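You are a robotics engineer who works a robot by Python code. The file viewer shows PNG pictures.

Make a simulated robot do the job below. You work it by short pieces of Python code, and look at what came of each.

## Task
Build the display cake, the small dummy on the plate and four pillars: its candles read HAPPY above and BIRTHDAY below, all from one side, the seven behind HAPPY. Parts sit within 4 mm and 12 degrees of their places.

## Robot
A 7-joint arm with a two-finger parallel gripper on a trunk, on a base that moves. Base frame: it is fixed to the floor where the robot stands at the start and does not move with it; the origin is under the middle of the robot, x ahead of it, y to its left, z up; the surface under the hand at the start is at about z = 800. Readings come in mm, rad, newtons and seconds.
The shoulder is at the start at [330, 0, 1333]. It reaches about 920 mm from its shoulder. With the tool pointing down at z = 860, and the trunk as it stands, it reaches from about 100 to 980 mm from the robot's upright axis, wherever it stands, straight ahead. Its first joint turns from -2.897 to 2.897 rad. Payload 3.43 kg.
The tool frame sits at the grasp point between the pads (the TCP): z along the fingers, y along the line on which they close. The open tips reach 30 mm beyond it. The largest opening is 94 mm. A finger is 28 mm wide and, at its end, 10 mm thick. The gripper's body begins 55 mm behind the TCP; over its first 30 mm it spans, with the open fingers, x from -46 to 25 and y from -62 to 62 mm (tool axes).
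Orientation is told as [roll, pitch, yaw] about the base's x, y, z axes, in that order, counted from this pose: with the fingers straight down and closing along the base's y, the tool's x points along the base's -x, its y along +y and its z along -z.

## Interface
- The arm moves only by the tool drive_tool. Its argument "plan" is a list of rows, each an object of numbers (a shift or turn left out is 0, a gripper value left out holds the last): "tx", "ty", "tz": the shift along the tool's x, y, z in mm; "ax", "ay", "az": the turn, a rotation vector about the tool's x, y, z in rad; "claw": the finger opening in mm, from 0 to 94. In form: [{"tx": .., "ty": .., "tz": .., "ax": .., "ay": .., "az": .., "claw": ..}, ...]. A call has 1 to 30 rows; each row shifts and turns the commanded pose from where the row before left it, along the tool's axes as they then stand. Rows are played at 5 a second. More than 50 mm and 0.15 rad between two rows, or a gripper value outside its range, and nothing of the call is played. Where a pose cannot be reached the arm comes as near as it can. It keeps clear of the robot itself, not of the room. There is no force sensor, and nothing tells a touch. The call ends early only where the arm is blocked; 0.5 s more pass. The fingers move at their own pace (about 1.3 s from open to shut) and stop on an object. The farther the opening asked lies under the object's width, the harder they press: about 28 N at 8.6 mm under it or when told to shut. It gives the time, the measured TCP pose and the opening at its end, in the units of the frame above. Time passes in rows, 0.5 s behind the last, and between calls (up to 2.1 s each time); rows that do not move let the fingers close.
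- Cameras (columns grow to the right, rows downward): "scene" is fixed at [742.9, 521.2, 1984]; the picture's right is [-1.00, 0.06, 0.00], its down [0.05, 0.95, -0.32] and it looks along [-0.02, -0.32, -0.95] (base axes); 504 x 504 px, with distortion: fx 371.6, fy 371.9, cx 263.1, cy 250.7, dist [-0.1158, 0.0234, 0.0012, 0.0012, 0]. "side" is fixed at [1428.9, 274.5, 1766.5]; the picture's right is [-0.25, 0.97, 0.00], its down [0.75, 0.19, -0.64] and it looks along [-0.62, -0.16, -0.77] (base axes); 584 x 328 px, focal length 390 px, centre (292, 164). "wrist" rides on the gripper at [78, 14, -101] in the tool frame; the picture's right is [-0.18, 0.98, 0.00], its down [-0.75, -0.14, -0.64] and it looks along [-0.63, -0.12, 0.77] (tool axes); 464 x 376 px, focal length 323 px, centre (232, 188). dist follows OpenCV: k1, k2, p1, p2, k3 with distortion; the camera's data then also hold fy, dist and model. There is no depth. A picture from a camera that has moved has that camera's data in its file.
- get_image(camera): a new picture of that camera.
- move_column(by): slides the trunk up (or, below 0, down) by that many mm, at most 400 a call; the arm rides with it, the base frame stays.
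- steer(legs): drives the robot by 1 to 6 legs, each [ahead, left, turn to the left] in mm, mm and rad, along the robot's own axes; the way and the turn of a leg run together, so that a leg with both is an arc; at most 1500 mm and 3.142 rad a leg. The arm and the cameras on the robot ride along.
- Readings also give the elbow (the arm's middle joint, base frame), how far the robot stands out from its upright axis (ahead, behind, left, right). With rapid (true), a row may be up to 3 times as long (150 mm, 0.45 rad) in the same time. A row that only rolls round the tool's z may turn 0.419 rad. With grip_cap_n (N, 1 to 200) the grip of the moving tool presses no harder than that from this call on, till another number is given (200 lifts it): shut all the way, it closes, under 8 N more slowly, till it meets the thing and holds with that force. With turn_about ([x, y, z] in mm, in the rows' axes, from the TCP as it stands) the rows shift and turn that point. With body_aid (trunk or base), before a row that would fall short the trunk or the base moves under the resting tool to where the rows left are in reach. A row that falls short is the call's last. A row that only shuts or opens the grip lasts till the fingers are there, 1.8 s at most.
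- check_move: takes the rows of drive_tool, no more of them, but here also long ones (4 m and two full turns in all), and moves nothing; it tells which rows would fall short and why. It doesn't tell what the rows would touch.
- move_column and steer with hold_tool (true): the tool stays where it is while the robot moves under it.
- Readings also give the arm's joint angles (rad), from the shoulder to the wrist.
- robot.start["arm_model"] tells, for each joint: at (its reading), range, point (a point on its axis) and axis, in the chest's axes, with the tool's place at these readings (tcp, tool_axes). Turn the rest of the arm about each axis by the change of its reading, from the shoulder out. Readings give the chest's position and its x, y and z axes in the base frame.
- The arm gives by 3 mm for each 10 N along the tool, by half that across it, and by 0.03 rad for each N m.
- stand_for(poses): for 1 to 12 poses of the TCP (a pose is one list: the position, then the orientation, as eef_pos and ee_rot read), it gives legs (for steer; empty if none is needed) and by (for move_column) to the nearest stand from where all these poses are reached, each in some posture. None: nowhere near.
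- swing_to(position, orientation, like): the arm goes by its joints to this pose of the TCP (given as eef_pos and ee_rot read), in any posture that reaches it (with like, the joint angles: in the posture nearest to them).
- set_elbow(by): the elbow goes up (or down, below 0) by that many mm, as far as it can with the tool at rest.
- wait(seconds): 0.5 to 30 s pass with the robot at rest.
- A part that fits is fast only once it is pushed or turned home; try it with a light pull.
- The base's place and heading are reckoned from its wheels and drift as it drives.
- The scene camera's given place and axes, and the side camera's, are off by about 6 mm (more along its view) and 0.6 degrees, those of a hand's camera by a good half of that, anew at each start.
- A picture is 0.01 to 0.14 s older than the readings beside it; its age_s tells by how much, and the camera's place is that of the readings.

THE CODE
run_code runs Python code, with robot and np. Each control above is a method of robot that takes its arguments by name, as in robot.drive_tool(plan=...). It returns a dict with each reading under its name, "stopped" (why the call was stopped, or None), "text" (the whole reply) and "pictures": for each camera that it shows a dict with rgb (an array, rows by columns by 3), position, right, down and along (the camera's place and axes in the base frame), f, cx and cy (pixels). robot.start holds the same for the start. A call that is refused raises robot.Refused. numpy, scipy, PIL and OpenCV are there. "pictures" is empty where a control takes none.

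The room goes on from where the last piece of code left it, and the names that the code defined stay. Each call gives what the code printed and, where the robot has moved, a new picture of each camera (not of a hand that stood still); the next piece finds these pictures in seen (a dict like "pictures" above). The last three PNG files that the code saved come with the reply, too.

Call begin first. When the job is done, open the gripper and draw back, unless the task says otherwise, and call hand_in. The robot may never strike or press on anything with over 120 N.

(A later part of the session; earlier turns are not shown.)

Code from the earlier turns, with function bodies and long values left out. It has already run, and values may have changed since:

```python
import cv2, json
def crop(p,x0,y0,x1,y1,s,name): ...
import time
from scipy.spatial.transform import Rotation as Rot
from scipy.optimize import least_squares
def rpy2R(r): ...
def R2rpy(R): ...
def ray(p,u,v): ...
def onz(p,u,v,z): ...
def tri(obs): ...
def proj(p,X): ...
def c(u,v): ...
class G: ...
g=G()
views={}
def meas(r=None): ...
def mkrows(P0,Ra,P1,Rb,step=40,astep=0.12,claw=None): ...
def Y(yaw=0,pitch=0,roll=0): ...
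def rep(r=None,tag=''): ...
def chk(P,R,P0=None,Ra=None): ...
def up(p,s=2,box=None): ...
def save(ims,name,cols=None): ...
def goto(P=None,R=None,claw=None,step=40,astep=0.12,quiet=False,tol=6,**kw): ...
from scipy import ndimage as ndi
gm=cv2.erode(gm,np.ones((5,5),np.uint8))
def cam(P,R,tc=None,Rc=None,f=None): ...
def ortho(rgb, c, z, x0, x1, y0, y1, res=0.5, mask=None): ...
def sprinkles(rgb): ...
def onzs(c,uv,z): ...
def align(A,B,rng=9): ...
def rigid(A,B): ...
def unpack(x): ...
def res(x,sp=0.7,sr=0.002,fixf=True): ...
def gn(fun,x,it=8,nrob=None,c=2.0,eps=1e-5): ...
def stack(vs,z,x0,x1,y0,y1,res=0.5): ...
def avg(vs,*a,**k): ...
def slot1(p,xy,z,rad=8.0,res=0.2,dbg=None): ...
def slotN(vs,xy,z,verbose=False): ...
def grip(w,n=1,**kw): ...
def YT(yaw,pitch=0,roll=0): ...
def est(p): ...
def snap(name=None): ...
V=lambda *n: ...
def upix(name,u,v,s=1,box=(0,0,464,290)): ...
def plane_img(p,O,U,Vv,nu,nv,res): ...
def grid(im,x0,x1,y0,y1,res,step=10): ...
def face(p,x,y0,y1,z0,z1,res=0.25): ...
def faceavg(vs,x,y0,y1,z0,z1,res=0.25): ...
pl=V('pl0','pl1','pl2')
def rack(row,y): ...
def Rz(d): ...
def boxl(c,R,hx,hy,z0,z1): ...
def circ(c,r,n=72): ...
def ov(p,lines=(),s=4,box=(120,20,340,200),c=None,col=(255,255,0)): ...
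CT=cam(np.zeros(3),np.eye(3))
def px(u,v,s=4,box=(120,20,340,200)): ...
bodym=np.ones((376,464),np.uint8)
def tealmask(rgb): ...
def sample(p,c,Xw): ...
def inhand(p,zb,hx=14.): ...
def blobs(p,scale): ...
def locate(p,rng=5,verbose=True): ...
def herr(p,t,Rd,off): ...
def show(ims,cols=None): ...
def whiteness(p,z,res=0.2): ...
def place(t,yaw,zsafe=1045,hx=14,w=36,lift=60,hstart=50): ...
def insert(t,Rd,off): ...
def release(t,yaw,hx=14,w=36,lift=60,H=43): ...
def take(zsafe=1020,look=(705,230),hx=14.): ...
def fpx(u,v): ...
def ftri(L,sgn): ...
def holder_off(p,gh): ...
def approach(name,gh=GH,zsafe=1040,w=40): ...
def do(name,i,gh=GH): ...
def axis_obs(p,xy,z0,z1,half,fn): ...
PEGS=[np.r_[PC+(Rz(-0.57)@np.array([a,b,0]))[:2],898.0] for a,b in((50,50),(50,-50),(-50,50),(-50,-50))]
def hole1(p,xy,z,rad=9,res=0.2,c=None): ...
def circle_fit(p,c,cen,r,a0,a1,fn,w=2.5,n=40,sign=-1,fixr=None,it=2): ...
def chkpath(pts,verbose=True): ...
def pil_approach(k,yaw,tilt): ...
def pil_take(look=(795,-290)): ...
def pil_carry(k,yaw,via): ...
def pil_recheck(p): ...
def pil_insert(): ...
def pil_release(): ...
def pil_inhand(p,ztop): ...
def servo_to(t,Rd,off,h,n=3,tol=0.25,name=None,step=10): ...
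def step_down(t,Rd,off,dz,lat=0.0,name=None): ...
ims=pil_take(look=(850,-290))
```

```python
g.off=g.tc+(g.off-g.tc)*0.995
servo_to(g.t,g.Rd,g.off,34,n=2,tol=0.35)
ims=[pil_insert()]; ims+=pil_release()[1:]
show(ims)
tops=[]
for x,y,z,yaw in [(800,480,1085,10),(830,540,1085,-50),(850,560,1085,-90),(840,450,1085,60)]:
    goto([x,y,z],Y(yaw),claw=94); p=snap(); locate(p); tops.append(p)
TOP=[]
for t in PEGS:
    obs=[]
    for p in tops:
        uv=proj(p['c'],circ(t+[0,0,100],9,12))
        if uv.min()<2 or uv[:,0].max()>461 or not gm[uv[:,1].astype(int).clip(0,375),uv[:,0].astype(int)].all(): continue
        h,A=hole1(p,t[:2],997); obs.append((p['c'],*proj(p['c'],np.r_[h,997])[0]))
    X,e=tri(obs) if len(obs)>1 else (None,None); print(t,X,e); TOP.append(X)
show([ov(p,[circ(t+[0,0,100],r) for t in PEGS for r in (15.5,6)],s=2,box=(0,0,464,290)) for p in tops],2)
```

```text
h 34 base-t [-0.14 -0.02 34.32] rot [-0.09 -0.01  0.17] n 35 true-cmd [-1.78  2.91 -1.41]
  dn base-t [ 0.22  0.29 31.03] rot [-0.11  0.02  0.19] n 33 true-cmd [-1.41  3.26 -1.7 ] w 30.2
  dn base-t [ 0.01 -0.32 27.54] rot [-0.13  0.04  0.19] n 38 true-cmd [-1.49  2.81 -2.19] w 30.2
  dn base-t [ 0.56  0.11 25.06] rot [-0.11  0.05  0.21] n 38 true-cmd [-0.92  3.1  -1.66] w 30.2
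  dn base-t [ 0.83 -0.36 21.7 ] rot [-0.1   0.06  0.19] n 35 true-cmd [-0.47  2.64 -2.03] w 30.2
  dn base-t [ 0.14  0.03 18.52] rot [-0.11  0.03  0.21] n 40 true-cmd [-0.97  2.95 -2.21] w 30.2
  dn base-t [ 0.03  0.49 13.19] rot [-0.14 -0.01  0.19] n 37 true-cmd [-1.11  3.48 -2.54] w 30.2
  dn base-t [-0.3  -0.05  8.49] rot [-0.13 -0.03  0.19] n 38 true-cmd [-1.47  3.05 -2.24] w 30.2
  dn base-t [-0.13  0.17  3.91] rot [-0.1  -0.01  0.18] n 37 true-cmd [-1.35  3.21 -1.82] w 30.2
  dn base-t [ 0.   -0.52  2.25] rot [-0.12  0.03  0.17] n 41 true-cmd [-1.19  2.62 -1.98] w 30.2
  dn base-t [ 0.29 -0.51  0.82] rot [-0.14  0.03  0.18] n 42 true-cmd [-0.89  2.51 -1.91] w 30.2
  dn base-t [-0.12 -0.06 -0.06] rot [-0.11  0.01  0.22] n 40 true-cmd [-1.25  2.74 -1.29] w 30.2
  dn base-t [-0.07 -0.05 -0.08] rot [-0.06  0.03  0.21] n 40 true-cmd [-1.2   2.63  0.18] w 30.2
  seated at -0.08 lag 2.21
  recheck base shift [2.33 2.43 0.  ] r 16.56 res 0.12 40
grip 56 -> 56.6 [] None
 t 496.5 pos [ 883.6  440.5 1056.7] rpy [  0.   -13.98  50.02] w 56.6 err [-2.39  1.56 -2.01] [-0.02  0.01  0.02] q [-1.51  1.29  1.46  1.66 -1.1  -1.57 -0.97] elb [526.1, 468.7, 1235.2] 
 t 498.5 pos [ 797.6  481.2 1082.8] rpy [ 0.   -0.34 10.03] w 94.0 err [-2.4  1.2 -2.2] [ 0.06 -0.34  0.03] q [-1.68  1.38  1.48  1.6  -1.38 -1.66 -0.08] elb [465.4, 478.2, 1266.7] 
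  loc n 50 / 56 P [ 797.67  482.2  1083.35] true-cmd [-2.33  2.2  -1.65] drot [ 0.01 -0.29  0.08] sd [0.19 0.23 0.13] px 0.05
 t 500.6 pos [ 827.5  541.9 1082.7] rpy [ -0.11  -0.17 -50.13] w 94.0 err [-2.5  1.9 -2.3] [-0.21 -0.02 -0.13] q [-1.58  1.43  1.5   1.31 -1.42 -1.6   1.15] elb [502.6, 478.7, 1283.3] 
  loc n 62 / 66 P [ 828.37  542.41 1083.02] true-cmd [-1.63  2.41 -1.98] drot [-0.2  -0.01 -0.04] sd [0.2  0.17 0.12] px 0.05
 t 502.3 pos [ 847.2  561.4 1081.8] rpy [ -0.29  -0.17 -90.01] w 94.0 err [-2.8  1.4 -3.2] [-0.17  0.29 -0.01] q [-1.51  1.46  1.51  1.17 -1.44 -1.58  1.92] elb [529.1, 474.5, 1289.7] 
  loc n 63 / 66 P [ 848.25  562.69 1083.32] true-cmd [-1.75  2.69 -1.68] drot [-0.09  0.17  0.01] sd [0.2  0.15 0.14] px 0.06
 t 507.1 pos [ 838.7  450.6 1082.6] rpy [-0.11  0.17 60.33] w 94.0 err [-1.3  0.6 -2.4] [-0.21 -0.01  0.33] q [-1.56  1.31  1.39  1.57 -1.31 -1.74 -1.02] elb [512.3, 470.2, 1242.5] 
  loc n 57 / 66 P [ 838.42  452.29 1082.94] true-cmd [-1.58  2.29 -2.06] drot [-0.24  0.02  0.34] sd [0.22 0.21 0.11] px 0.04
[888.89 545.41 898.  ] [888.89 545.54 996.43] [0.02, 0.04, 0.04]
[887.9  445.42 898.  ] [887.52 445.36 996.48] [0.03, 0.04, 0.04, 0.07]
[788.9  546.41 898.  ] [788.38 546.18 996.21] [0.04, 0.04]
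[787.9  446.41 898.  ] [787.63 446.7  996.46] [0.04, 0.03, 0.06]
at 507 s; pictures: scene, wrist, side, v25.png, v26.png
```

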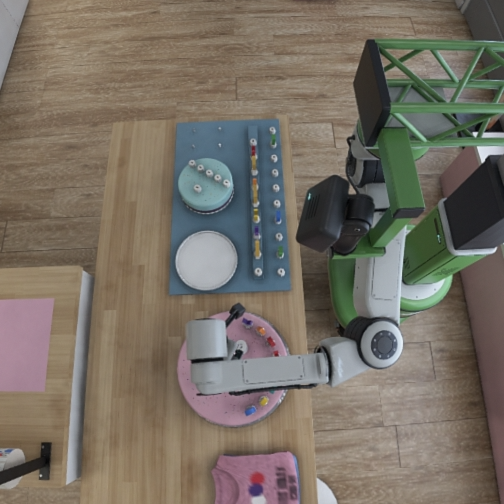

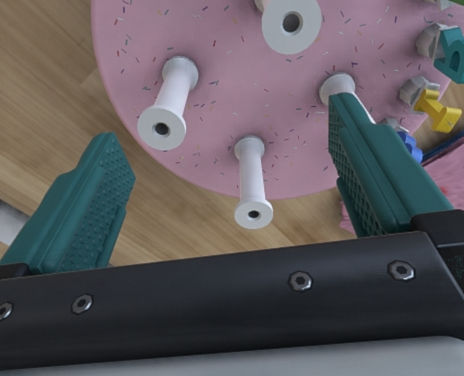

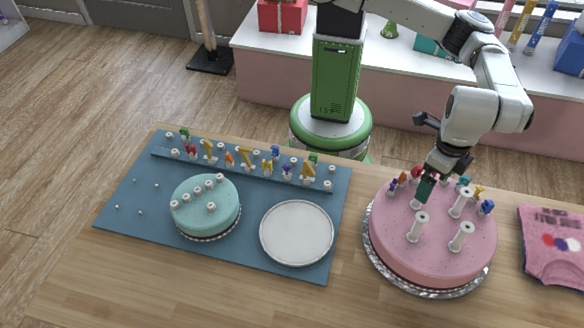

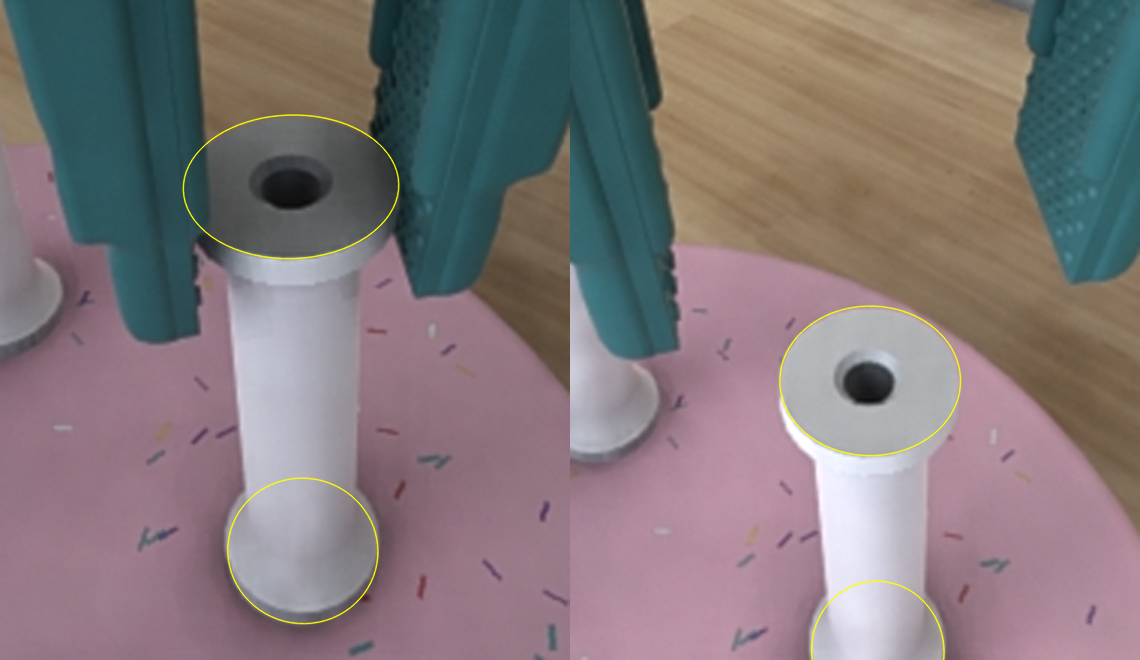

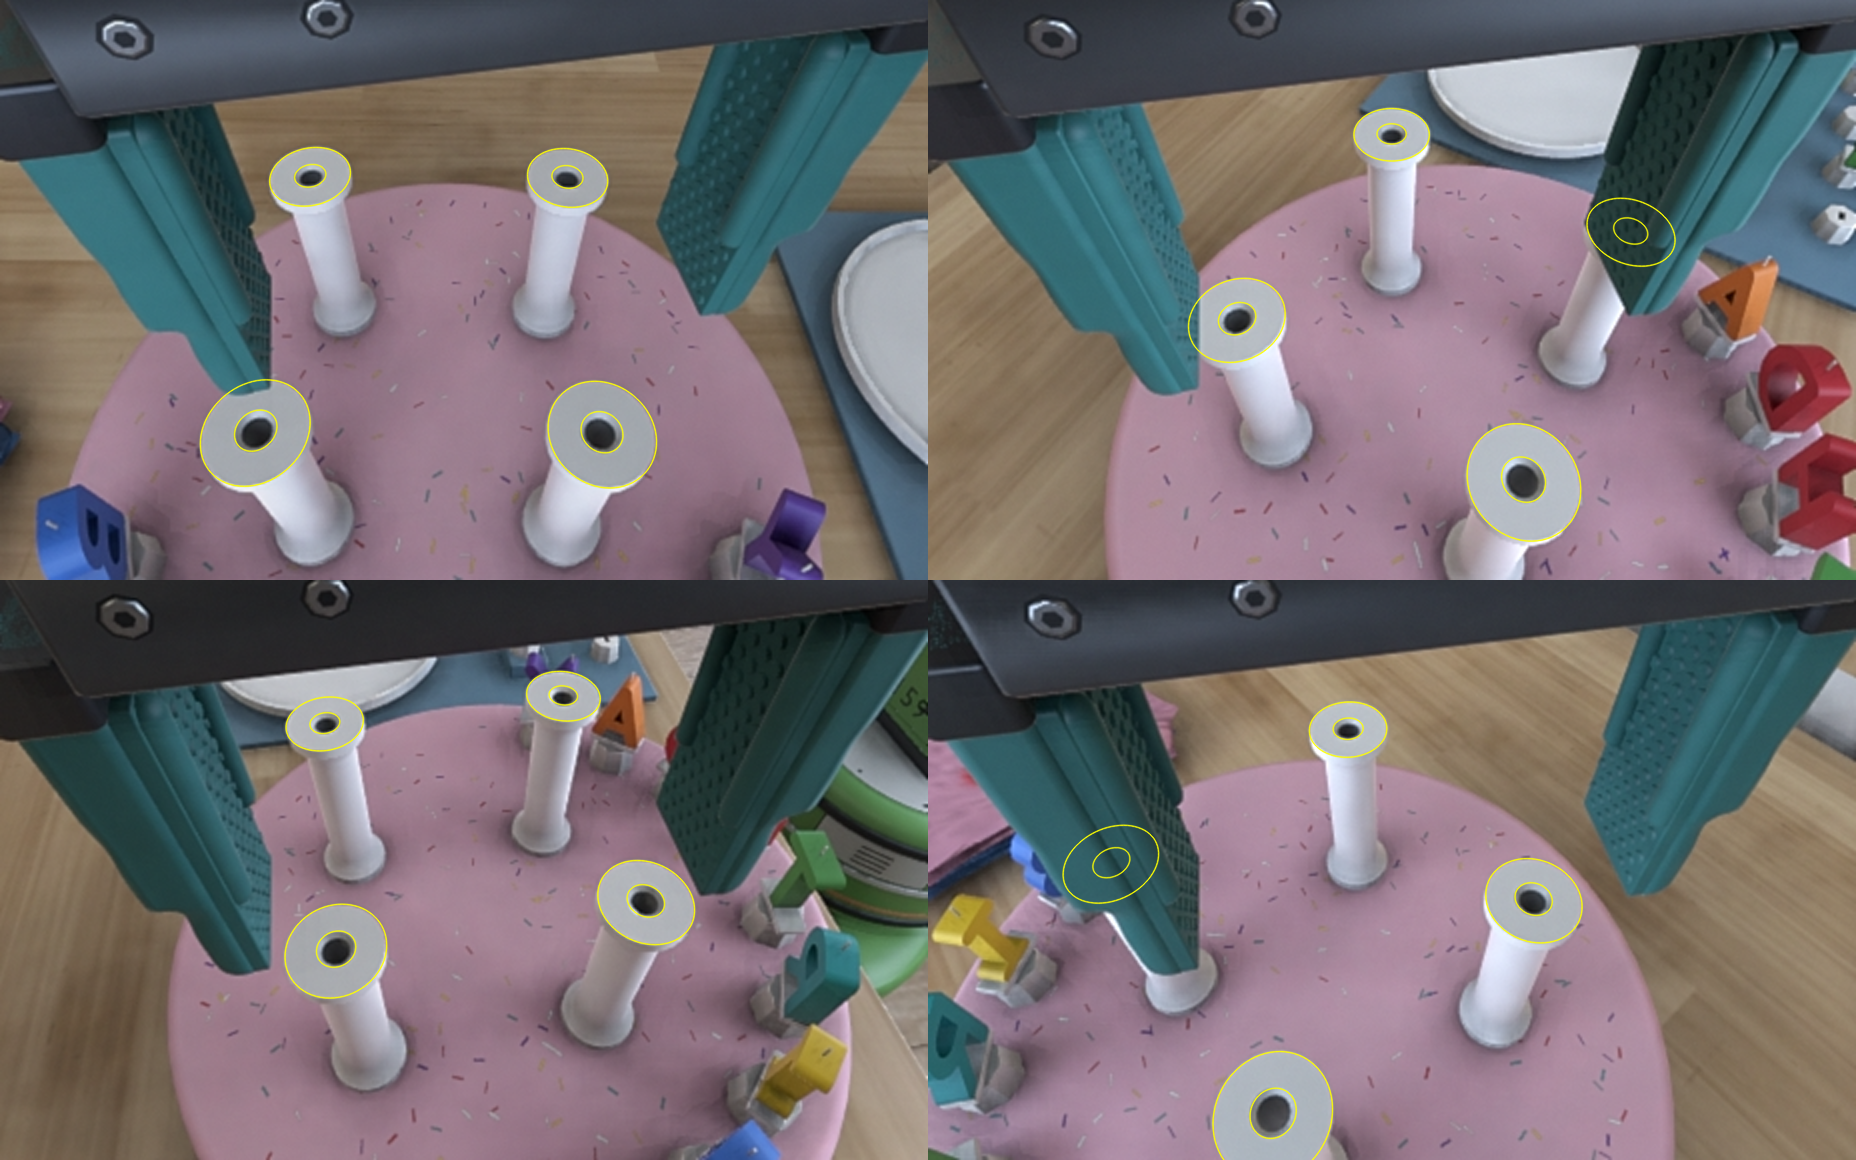

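```python
def edges(p,c,cen,r,a0,a1,fn,w=3,n=40,sign=-1,mask=None,R=np.eye(3)):
    an=np.radians(np.linspace(a0,a1,n)); U=np.c_[np.cos(an),np.sin(an),0*an]@R.T; s=np.arange(r-w,r+w,0.05)
    Xw=np.array(cen)+U[:,None,:]*s[None,:,None]
    I=fn(sample(p,c,Xw)); d=sign*ndi.gaussian_filter1d(I,6,axis=1,order=1); j=d.argmax(1)
    uv=proj(c,Xw[np.arange(n),j]); ok=(j>3)&(j<len(s)-4)&(uv.min(1)>3)&(uv[:,0]<460)&(uv[:,1]<372)
    m=gm if mask is None else mask
    ok&=m[uv[:,1].astype(int).clip(0,375),uv[:,0].astype(int).clip(0,463)]>0
    return uv[ok]
obsP=[]
for p in pl:
    a=np.degrees(np.arctan2(*(p['c']['position']-[900.5,150.5,0])[1::-1]))
    far=edges(p,p['c'],[900.5,150.5,830],101.5,a+75,a+285,lambda I:I[...,0],n=120)
    obsP.append(far)
def f(v):
    return np.concatenate([np.hypot(*(onzs(p['c'],o,v[2])[:,:2]-v[:2]).T)-v[3] for p,o in zip(pl,obsP)])
so=least_squares(f,[900.5,150.5,830,101.5],loss='soft_l1',f_scale=.2); print(so.x,np.median(np.abs(so.fun)))
PLc=so.x[:2];PLz=so.x[2];PLr=so.x[3]
for p,o in zip(pl,obsP):
    s=least_squares(lambda v:np.hypot(*(onzs(p['c'],o,PLz)[:,:2]-v[:2]).T)-v[2],[900,150,101],loss='soft_l1',f_scale=.2); print(s.x,np.median(np.abs(s.fun)))
ims=[]
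for k in ('low0','low1','low2','low3'):
    p=views[k]; d=PLc-p['c']['position'][:2]; dist=np.linalg.norm(d); d/=dist; n=np.array([-d[1],d[0],0]); print(k,dist,np.degrees(np.arctan2(d[1],d[0])),p['c']['position'])
    im,_=plane_img(p,np.r_[PLc,845]+120*n,-n,[0,0,-1],1600,400,0.15); ims.append(grid(im,785,845,-120,120,0.15))
show(ims,1)
```

```text
[900.1  150.3  829.19 101.88] 0.2529772300929807
[900.05 150.25 101.88] 0.10568975351121424
[900.3  149.86 101.87] 0.12137266830983151
[899.77 150.89 101.76] 0.13252803428328264
low0 431.943455185135 -32.763814743875024 [536.88 384.05 934.24]
low1 434.55962579547696 -33.33814926476544 [537.05 389.12 899.99]
low2 434.0871018411857 -33.444886404812486 [537.89 389.54 869.83]
low3 432.469404386842 -34.05456810783697 [541.8  392.47 841.26]
at 507 s; pictures: v27.png
```

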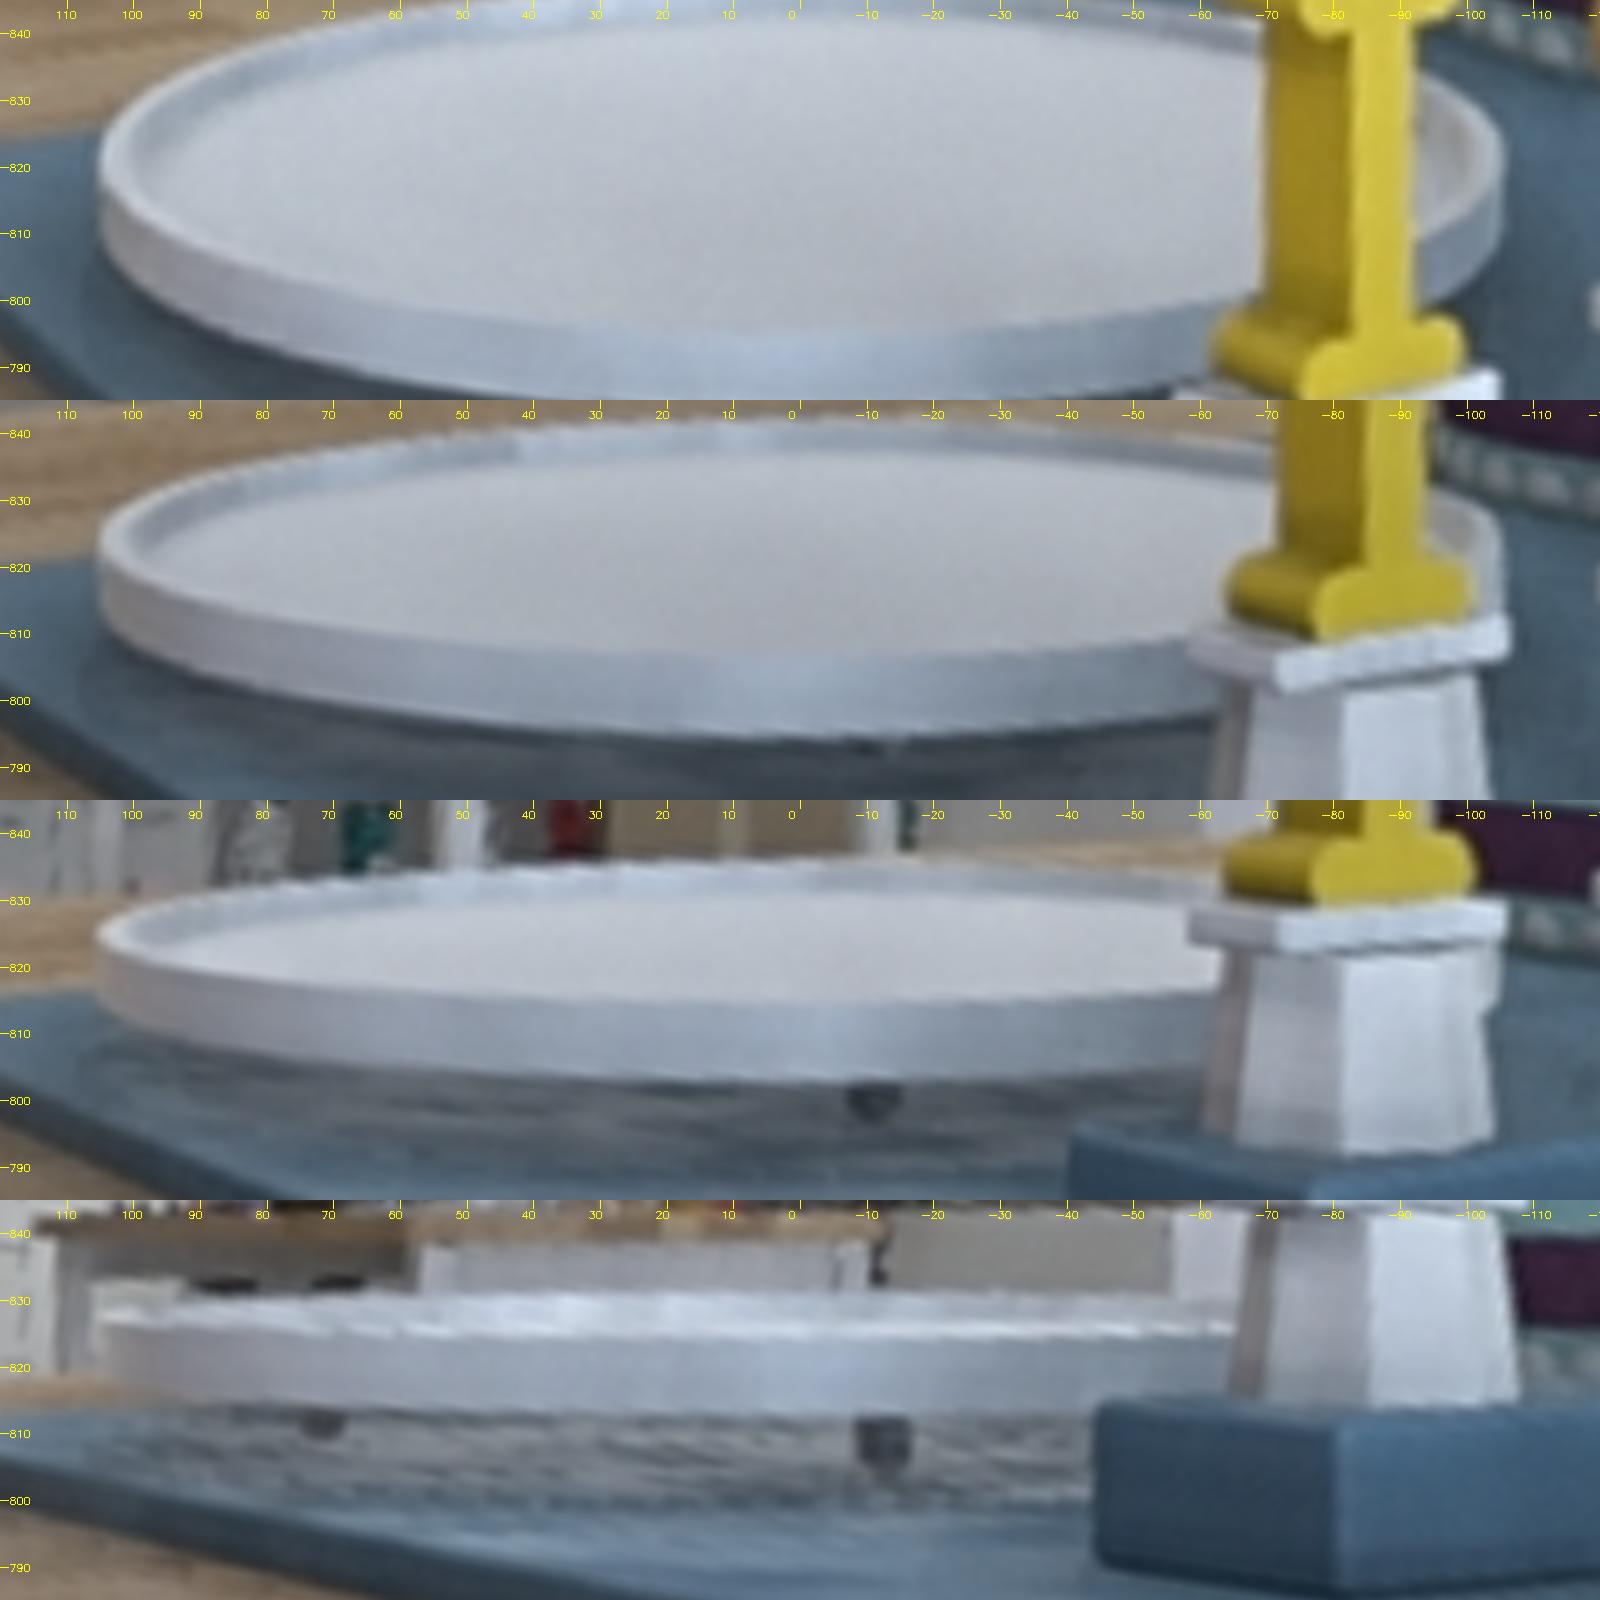

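```python
TOP=np.array(TOP); TC=TOP[:,:2].mean(0)
an=np.degrees(np.arctan2(TOP[:,1]-TC[1],TOP[:,0]-TC[0])); TA=np.mean(an%90); print(TC,an,TA)
FA=64.45; DY=TA-FA; print('turn',DY)
goto([880,330,1060],Y(20),claw=94,quiet=True)
goto([880,140,1010],Y(-DY)); p=snap('pl3')
def plate_fit(p,cen,c=None,free_z=True,mask=None,a0=75,a1=285):
    c=c or p['c']; cen=np.array(cen,float)
    for it in range(2):
        a=np.degrees(np.arctan2(*(c['position']-cen)[1::-1]))
        o=edges(p,c,cen,PLr,a+a0,a+a1,lambda I:I[...,0],w=5 if it==0 else 2,n=150,mask=mask)
        so=least_squares(lambda v:np.hypot(*(onzs(c,o,v[2])[:,:2]-v[:2]).T)-PLr,cen,loss='soft_l1',f_scale=.15); cen=so.x
    return cen,np.median(np.abs(so.fun)),len(o)
cen,e,n=plate_fit(p,[900,150,829.2]); print(cen,e,n)
a=np.radians(20); u=np.array([np.cos(a),np.sin(a),0])
im,_=plane_img(p,cen+98*u+[0,0,8]+np.array([-u[1],u[0],0])*15,[u[1],-u[0],0],[0,0,-1],600,440,0.05)
show([ov(p,[circ(cen,PLr),circ(cen,98),circ(cen-[0,0,6.4],98)],s=3,box=(60,0,400,230)),grid(im,-14,8,-15,15,0.05,2)])
```

```text
[838.1  495.94] [  44.32  -45.67  134.71 -135.7 ] 44.41447702287792
turn -20.035522977122085
 t 510.2 pos [ 878.2  140.4 1006.6] rpy [ 0.34  0.11 20.05] w 94.0 err [-1.8  0.4 -3.4] [0.28 0.23 0.02] q [-1.07  1.15  1.56  1.88 -1.17 -1.71 -1.12] elb [664.0, 392.4, 1181.7] 
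[900.83 148.19 830.09] 0.092224578984343 133
at 510 s; pictures: scene, wrist, side
```

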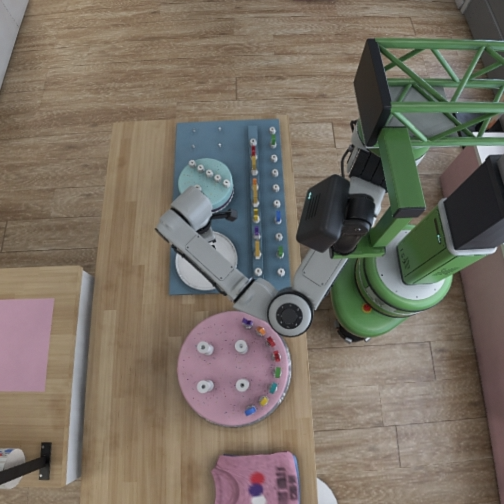

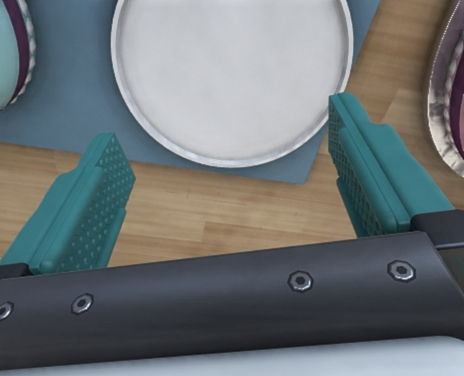

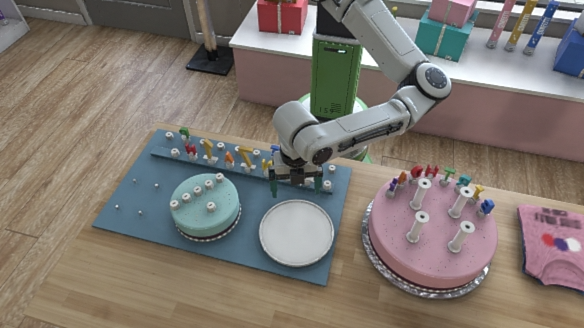

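View /workdir/runs/start0/v28.png

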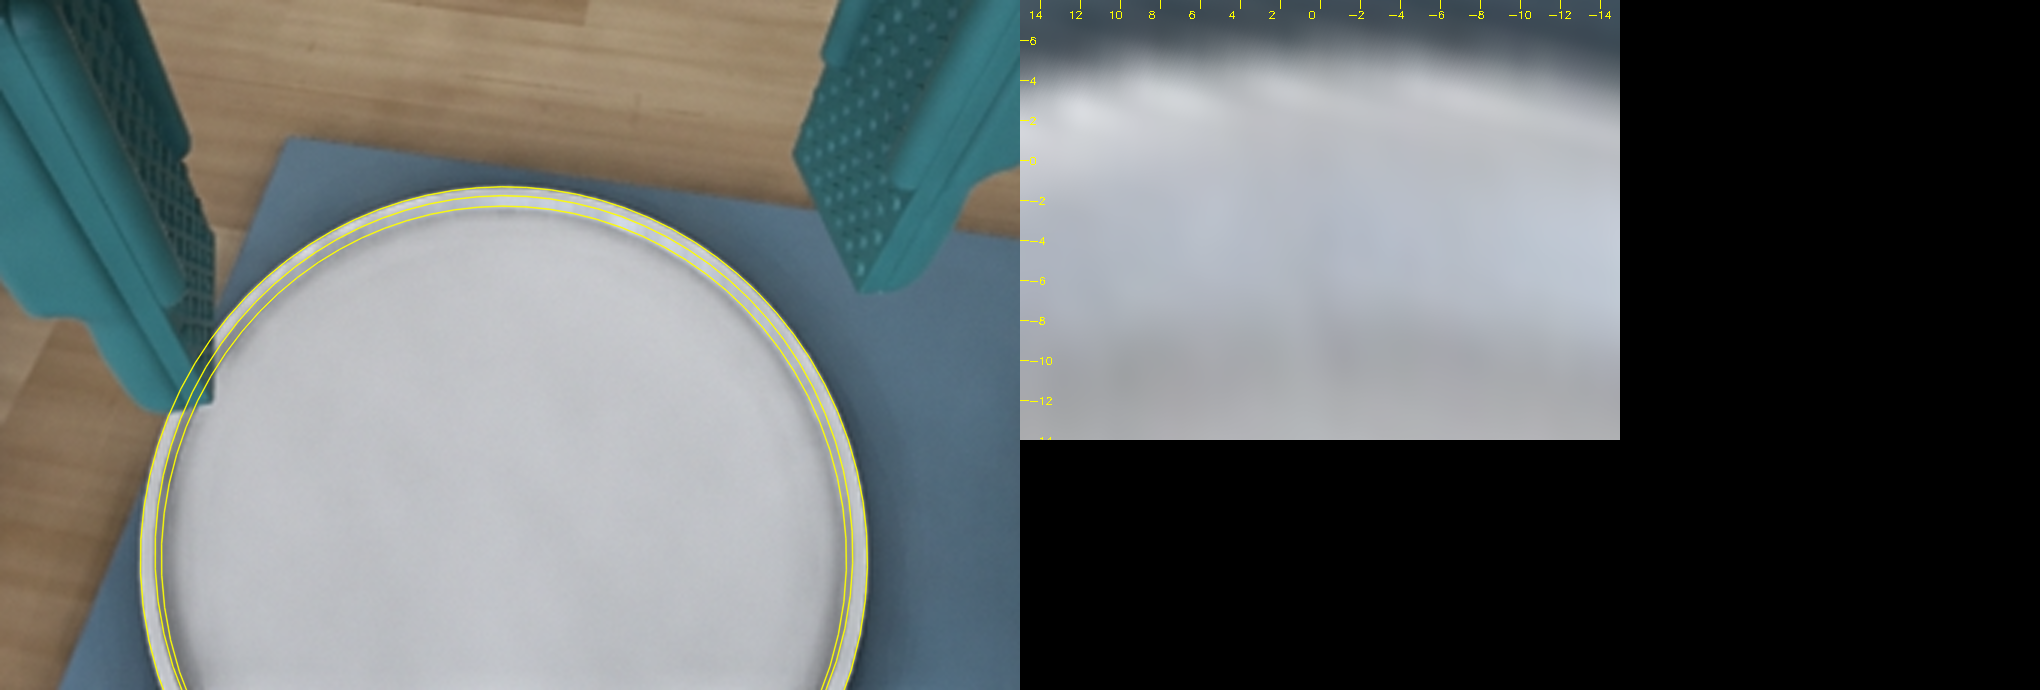

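```python
import os
def show(ims,cols=None):
    g.k+=1; time.sleep(0.05); save(ims,f'v{g.k}.png',cols); print('saved',g.k)
def fmask(p,extra=5):
    m=(bodym>0)&~ndi.binary_dilation(ndi.binary_opening(tealmask(p['rgb']),iterations=2),iterations=extra)
    return m.astype(np.uint8)
Rg=Y(-DY); g.Rg=Rg; ty=Rg[:,1]; RM=99.9
cenc=cen+[1,-1,1]
goto([g.P[0],g.P[1],1000],claw=20,quiet=True)
goto(cenc-RM*ty+[0,0,30+60])
def plate_rel(p):
    c=cam(np.zeros(3),p['Re']); 
    return plate_fit(p,cenc-g.P,c=c,mask=fmask(p),a0=60,a1=300),c
p=snap(); (cr,e,n),c=plate_rel(p); print(cr,e,n,'grasp pt rel',Rg.T@(cr-RM*ty)); cenc=g.P+cr; ims=[ov(p,[circ(cr,PLr),circ(cr,98)],c=c,s=2,box=(0,0,464,290))]
goto(cenc-RM*ty+[0,0,30+6],step=15)
p=snap(); (cr,e,n),c=plate_rel(p); print(cr,e,n,'grasp pt rel',Rg.T@(cr-RM*ty)); ims.append(ov(p,[circ(cr,PLr),circ(cr,98)],c=c,s=2,box=(0,0,464,290)))
show(ims)
```

```text
t 512.9 pos [934.2  54.  917.6] rpy [ 0.23 -0.06 20.  ] w 20.2 err [-1.85  0.67 -3.49] [ 0.23  0.02 -0.04] q [-0.78  1.04  1.58  1.56 -1.04 -1.56 -1.13] elb [723.0, 308.4, 1149.4] 
[-35.6   93.89 -89.3 ] 0.10229989601410239 44 grasp pt rel [ 1.28  0.51 89.3 ]
 t 514.0 pos [932.3  53.8 864.9] rpy [ 0.23 -0.06 20.  ] w 20.2 err [-2.38  0.43 -2.89] [ 0.23  0.02 -0.04] q [-0.78  0.99  1.63  1.47 -0.99 -1.47 -1.1 ] elb [714.7, 300.6, 1122.5] 
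numpy/_core/fromnumeric.py:3860: RuntimeWarning: Mean of empty slice.
  return _methods._mean(a, axis=axis, dtype=dtype,
numpy/_core/_methods.py:144: RuntimeWarning: invalid value encountered in scalar divide
  ret = ret.dtype.type(ret / rcount)
[-165.84   43.8    99.89] nan 0 grasp pt rel [140.79  -1.94 -99.89]
saved 29
at 514 s; pictures: scene, wrist, side, v29.png
```

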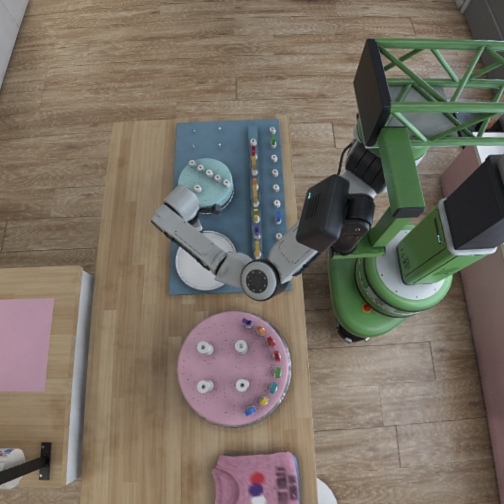

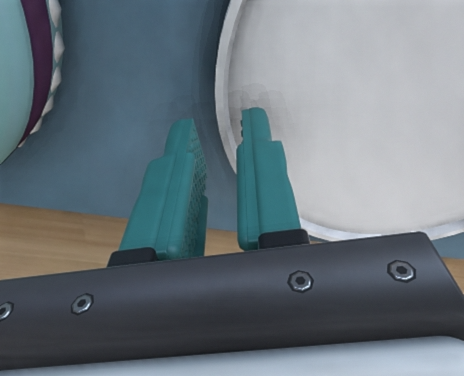

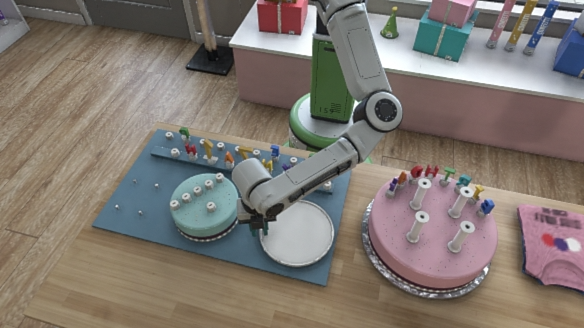

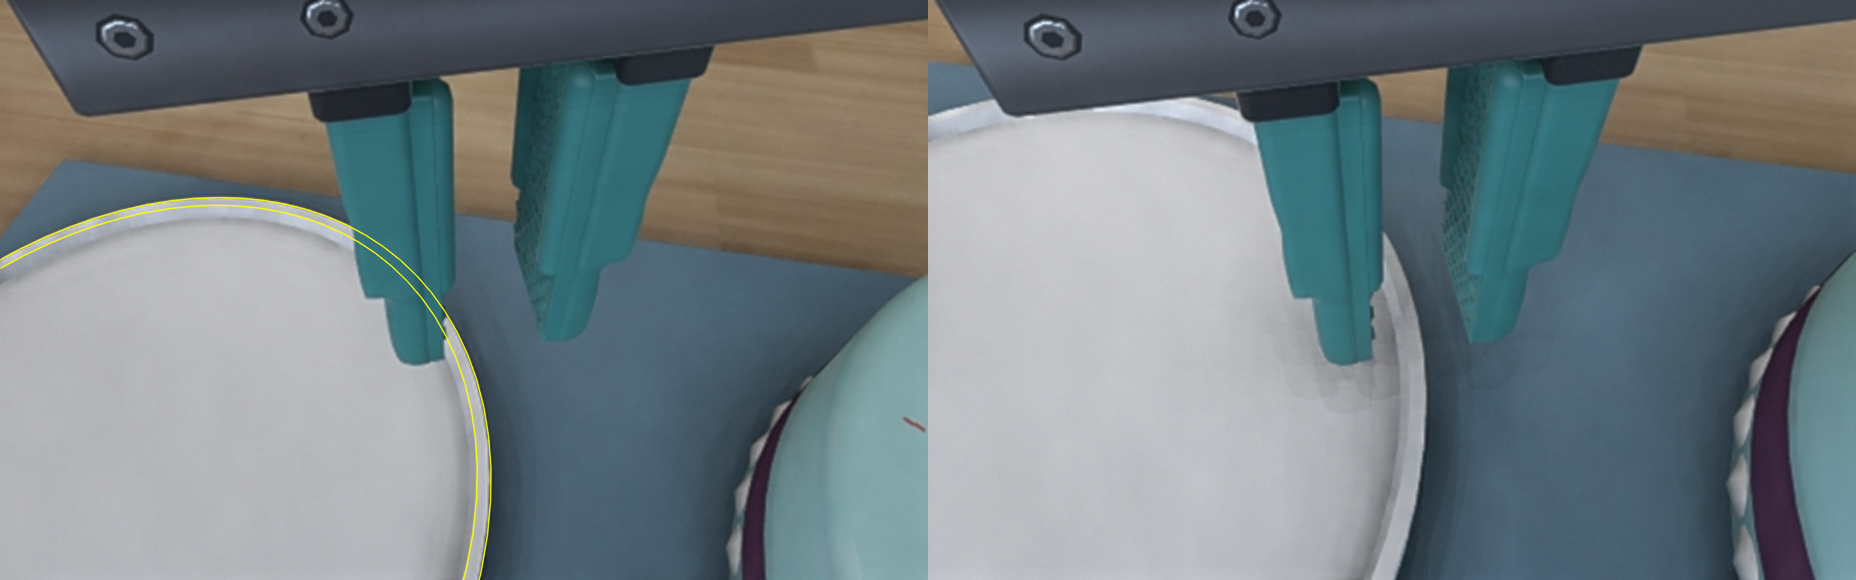

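```python
def fmask(p,extra=4):
    m=bodym.copy(); w=p['w']
    for s in (1,-1):
        pts=[[x,s*(w/2+y),z] for x in (-14.5,14.5) for (y,z) in ((-2,-55),(19,-55),(-2,4),(15,12),(-0.5,30),(11,30))]
        cv2.fillConvexPoly(m,cv2.convexHull(np.round(proj(CT,np.array(pts))).astype(np.int32)),0)
    return cv2.erode(m,np.ones((2*extra+1,2*extra+1),np.uint8))
FL=np.diag([-1.,1,-1])
def plate_tool(p,v0,free=(0,1,2),prior=None,fn=lambda I:I[...,0],w0=4):
    # v: centre (tool frame, rim top), rotation about tool x, y
    v=np.array(v0,float); m=fmask(p); free=list(free)
    def Rp(v): return Rot.from_rotvec([v[3],v[4],0]).as_matrix()
    def resid(v,o):
        R=Rp(v); c={k:(R.T@CT[k] if k in('right','down','along') else CT[k]) for k in CT}; c['position']=R.T@(CT['position']-v[:3])
        return np.hypot(*onzs(c,o,0)[:,:2].T)-PLr
    for it in range(3):
        o=edges(p,CT,v[:3],PLr,-180,180,fn,w=w0 if it==0 else 1.8,n=360,mask=m,R=Rp(v))
        def f(u):
            vv=v.copy(); vv[free]=u
            return np.r_[resid(vv,o),prior(vv) if prior else []]
        so=least_squares(f,v[free],loss='soft_l1',f_scale=.15); v[free]=so.x
    return v,np.median(np.abs(so.fun)),len(o)
def plate_lines(v):
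    R=Rot.from_rotvec([v[3],v[4],0]).as_matrix()
    return [v[:3]+circ([0,0,0],PLr,144)@R.T,v[:3]+circ([0,0,0],98.4,144)@R.T,(v[:3]+circ([0,0,7],98.4,144)@R.T,(255,0,0))]
up_t=p['Re'].T@np.array([0,0,-1.]); print(up_t*1000)
v,e,n=plate_tool(p,[0,100,36,-up_t[1],up_t[0]]); print(v,e,n)
show([ov(p,plate_lines(v),c=CT,s=4,box=(150,0,464,260))])
```

```text
[   0.6    -2.08 1000.  ]
[  1.56 100.59  33.06   0.     0.  ] 0.043056627451385054 42
saved 30
at 514 s; pictures: v30.png
```

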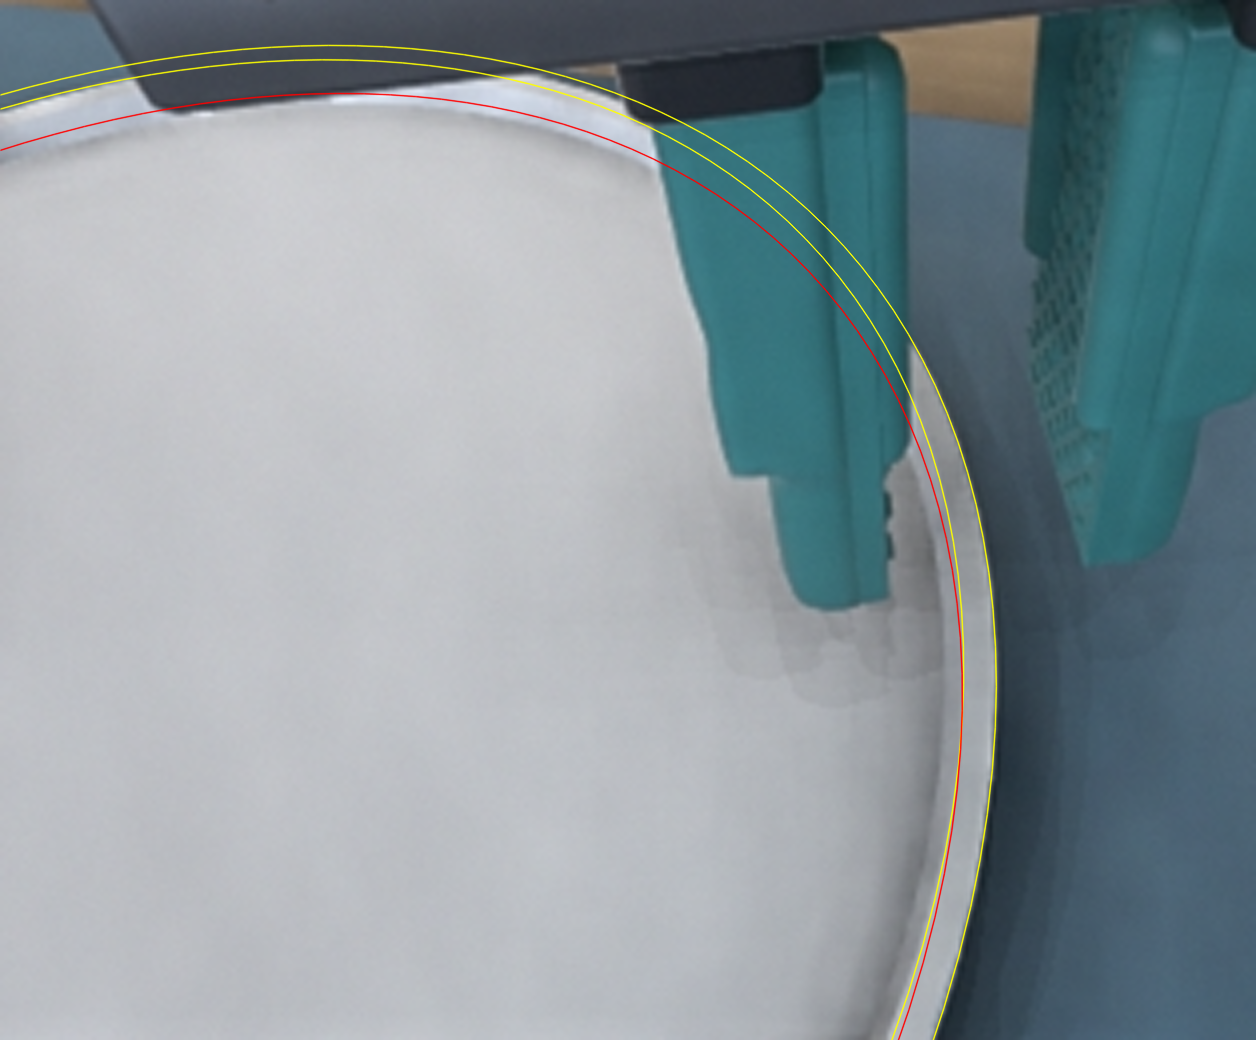

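```python
def stretch(im,lo,hi): return np.clip((im.astype(float)-lo)/(hi-lo)*255,0,255).astype(np.uint8)
a=stretch(up(p,8,(200,0,280,130)),110,210)
b=stretch(up(p,8,(290,200,464,260)),120,220)
show([a]);show([b])
v[:3]=[1.0,100.4,35.8]
for ang in (-60,-70,-80,-90):
    s=np.arange(92,104,0.5); u=np.array([np.cos(np.radians(ang)),np.sin(np.radians(ang)),0])
    print(ang,sample(p,CT,v[:3]+s[:,None]*u)[:,0].round().astype(int))
print(s)
```

```text
saved 31
saved 32
-60 [161 156 149 142 140 136 129 124 120 129 133 138 168 173 174 175 174 173 171 151  75  28  34  35]
-70 [149 147 144 141 137 134 130 125 121 132 144 147 153 160 160 162 162 162 167 147  62  37  41  40]
-80 [142 138 137 134 129 126 126 124 121 140 144 144 149 158 161 159 160 161 162 157 109  53  46  49]
-90 [133 129 125 123 121 121 120 117 125 138 138 136 136 136 133 134 136 136 137 136 116  71  52  53]
[ 92.   92.5  93.   93.5  94.   94.5  95.   95.5  96.   96.5  97.   97.5  98.   98.5  99.   99.5 100.  100.5 101.  101.5 102.  102.5 103.  103.5]
at 514 s; pictures: v31.png, v32.png
```

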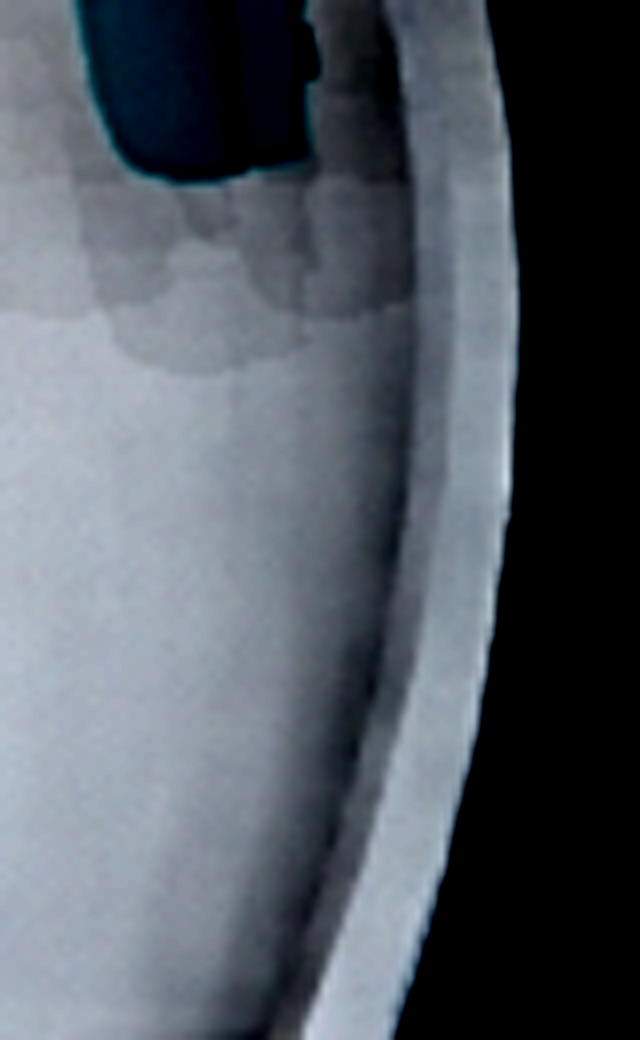

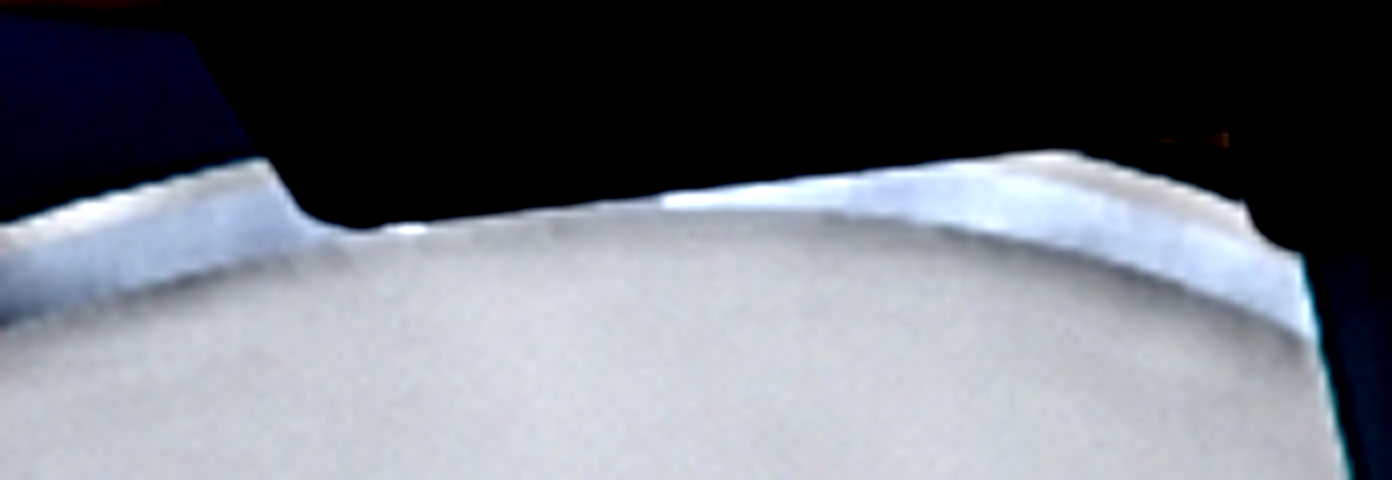

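```python
goto(g.P+[0,0,70],quiet=True)
PHI=-55.; LEAN=18.
def Rgrasp(phi,lean=LEAN): return Rz(phi+90)@Y(0,0,lean)
Rg=Rgrasp(PHI); print('tool z',Rg[:,2],'tool y',Rg[:,1])
ur=np.array([np.cos(np.radians(PHI)),np.sin(np.radians(PHI)),0]); print('outward',ur)
assert Rg[:,2]@ur<0
def grasp_P(cen): return cen+98.5*ur+[0,0,-7.1]-29.5*Rg[:,2]
goto(grasp_P(cenc)+[0,0,60],Rg,claw=16)
def plate_rel(p,cr0):
    c=cam(np.zeros(3),p['Re']); cr,e,n=plate_fit(p,cr0,c=c,mask=fmask(p),a0=70,a1=290)
    print('  plate rel',cr,'res',round(e,2),n,'grasp offset (outward,tangent,up)',np.array([ur,np.cross([0,0,1],ur),[0,0,1]])@grasp_P(cr))
    return cr,ov(p,[circ(cr,PLr,144),circ(cr,98,144),(circ(cr-[0,0,6],96,144),(255,0,0))],c=c,s=2,box=(0,0,464,290))
cr,a=plate_rel(snap(),cenc-g.P); cenc=g.P+cr
goto(grasp_P(cenc)+[0,0,14],step=15)
cr,b=plate_rel(snap(),cenc-g.P); show([a,b])
```

```text
tool z [-0.18  0.25 -0.95] tool y [-0.55  0.78  0.31]
outward [ 0.57 -0.82  0.  ]
 t 516.2 pos [959.3  59.4 912. ] rpy [18.16 -0.11 34.95] w 16.3 err [-2.88  0.33 -0.75] [ 0.2  -0.   -0.05] q [-0.54  1.1   1.54  1.25 -1.04 -1.76 -1.34] elb [773.9, 246.4, 1163.3] 
  plate rel [-59.17  89.8  -84.05] res 0.13 63 grasp offset (outward,tangent,up) [  0.11   3.04 -63.09]
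 t 517.4 pos [961.2  62.  861.5] rpy [17.99 -0.17 34.78] w 16.3 err [-3.53  1.28 -2.15] [ 0.09 -0.15 -0.22] q [-0.5   1.04  1.56  1.13 -1.   -1.66 -1.29] elb [771.5, 231.5, 1151.8] 
  plate rel [-60.38  90.26 -34.85] res 0.12 46 grasp offset (outward,tangent,up) [ -0.96   2.32 -13.89]
saved 33
at 517 s; pictures: scene, wrist, side, v33.png
```

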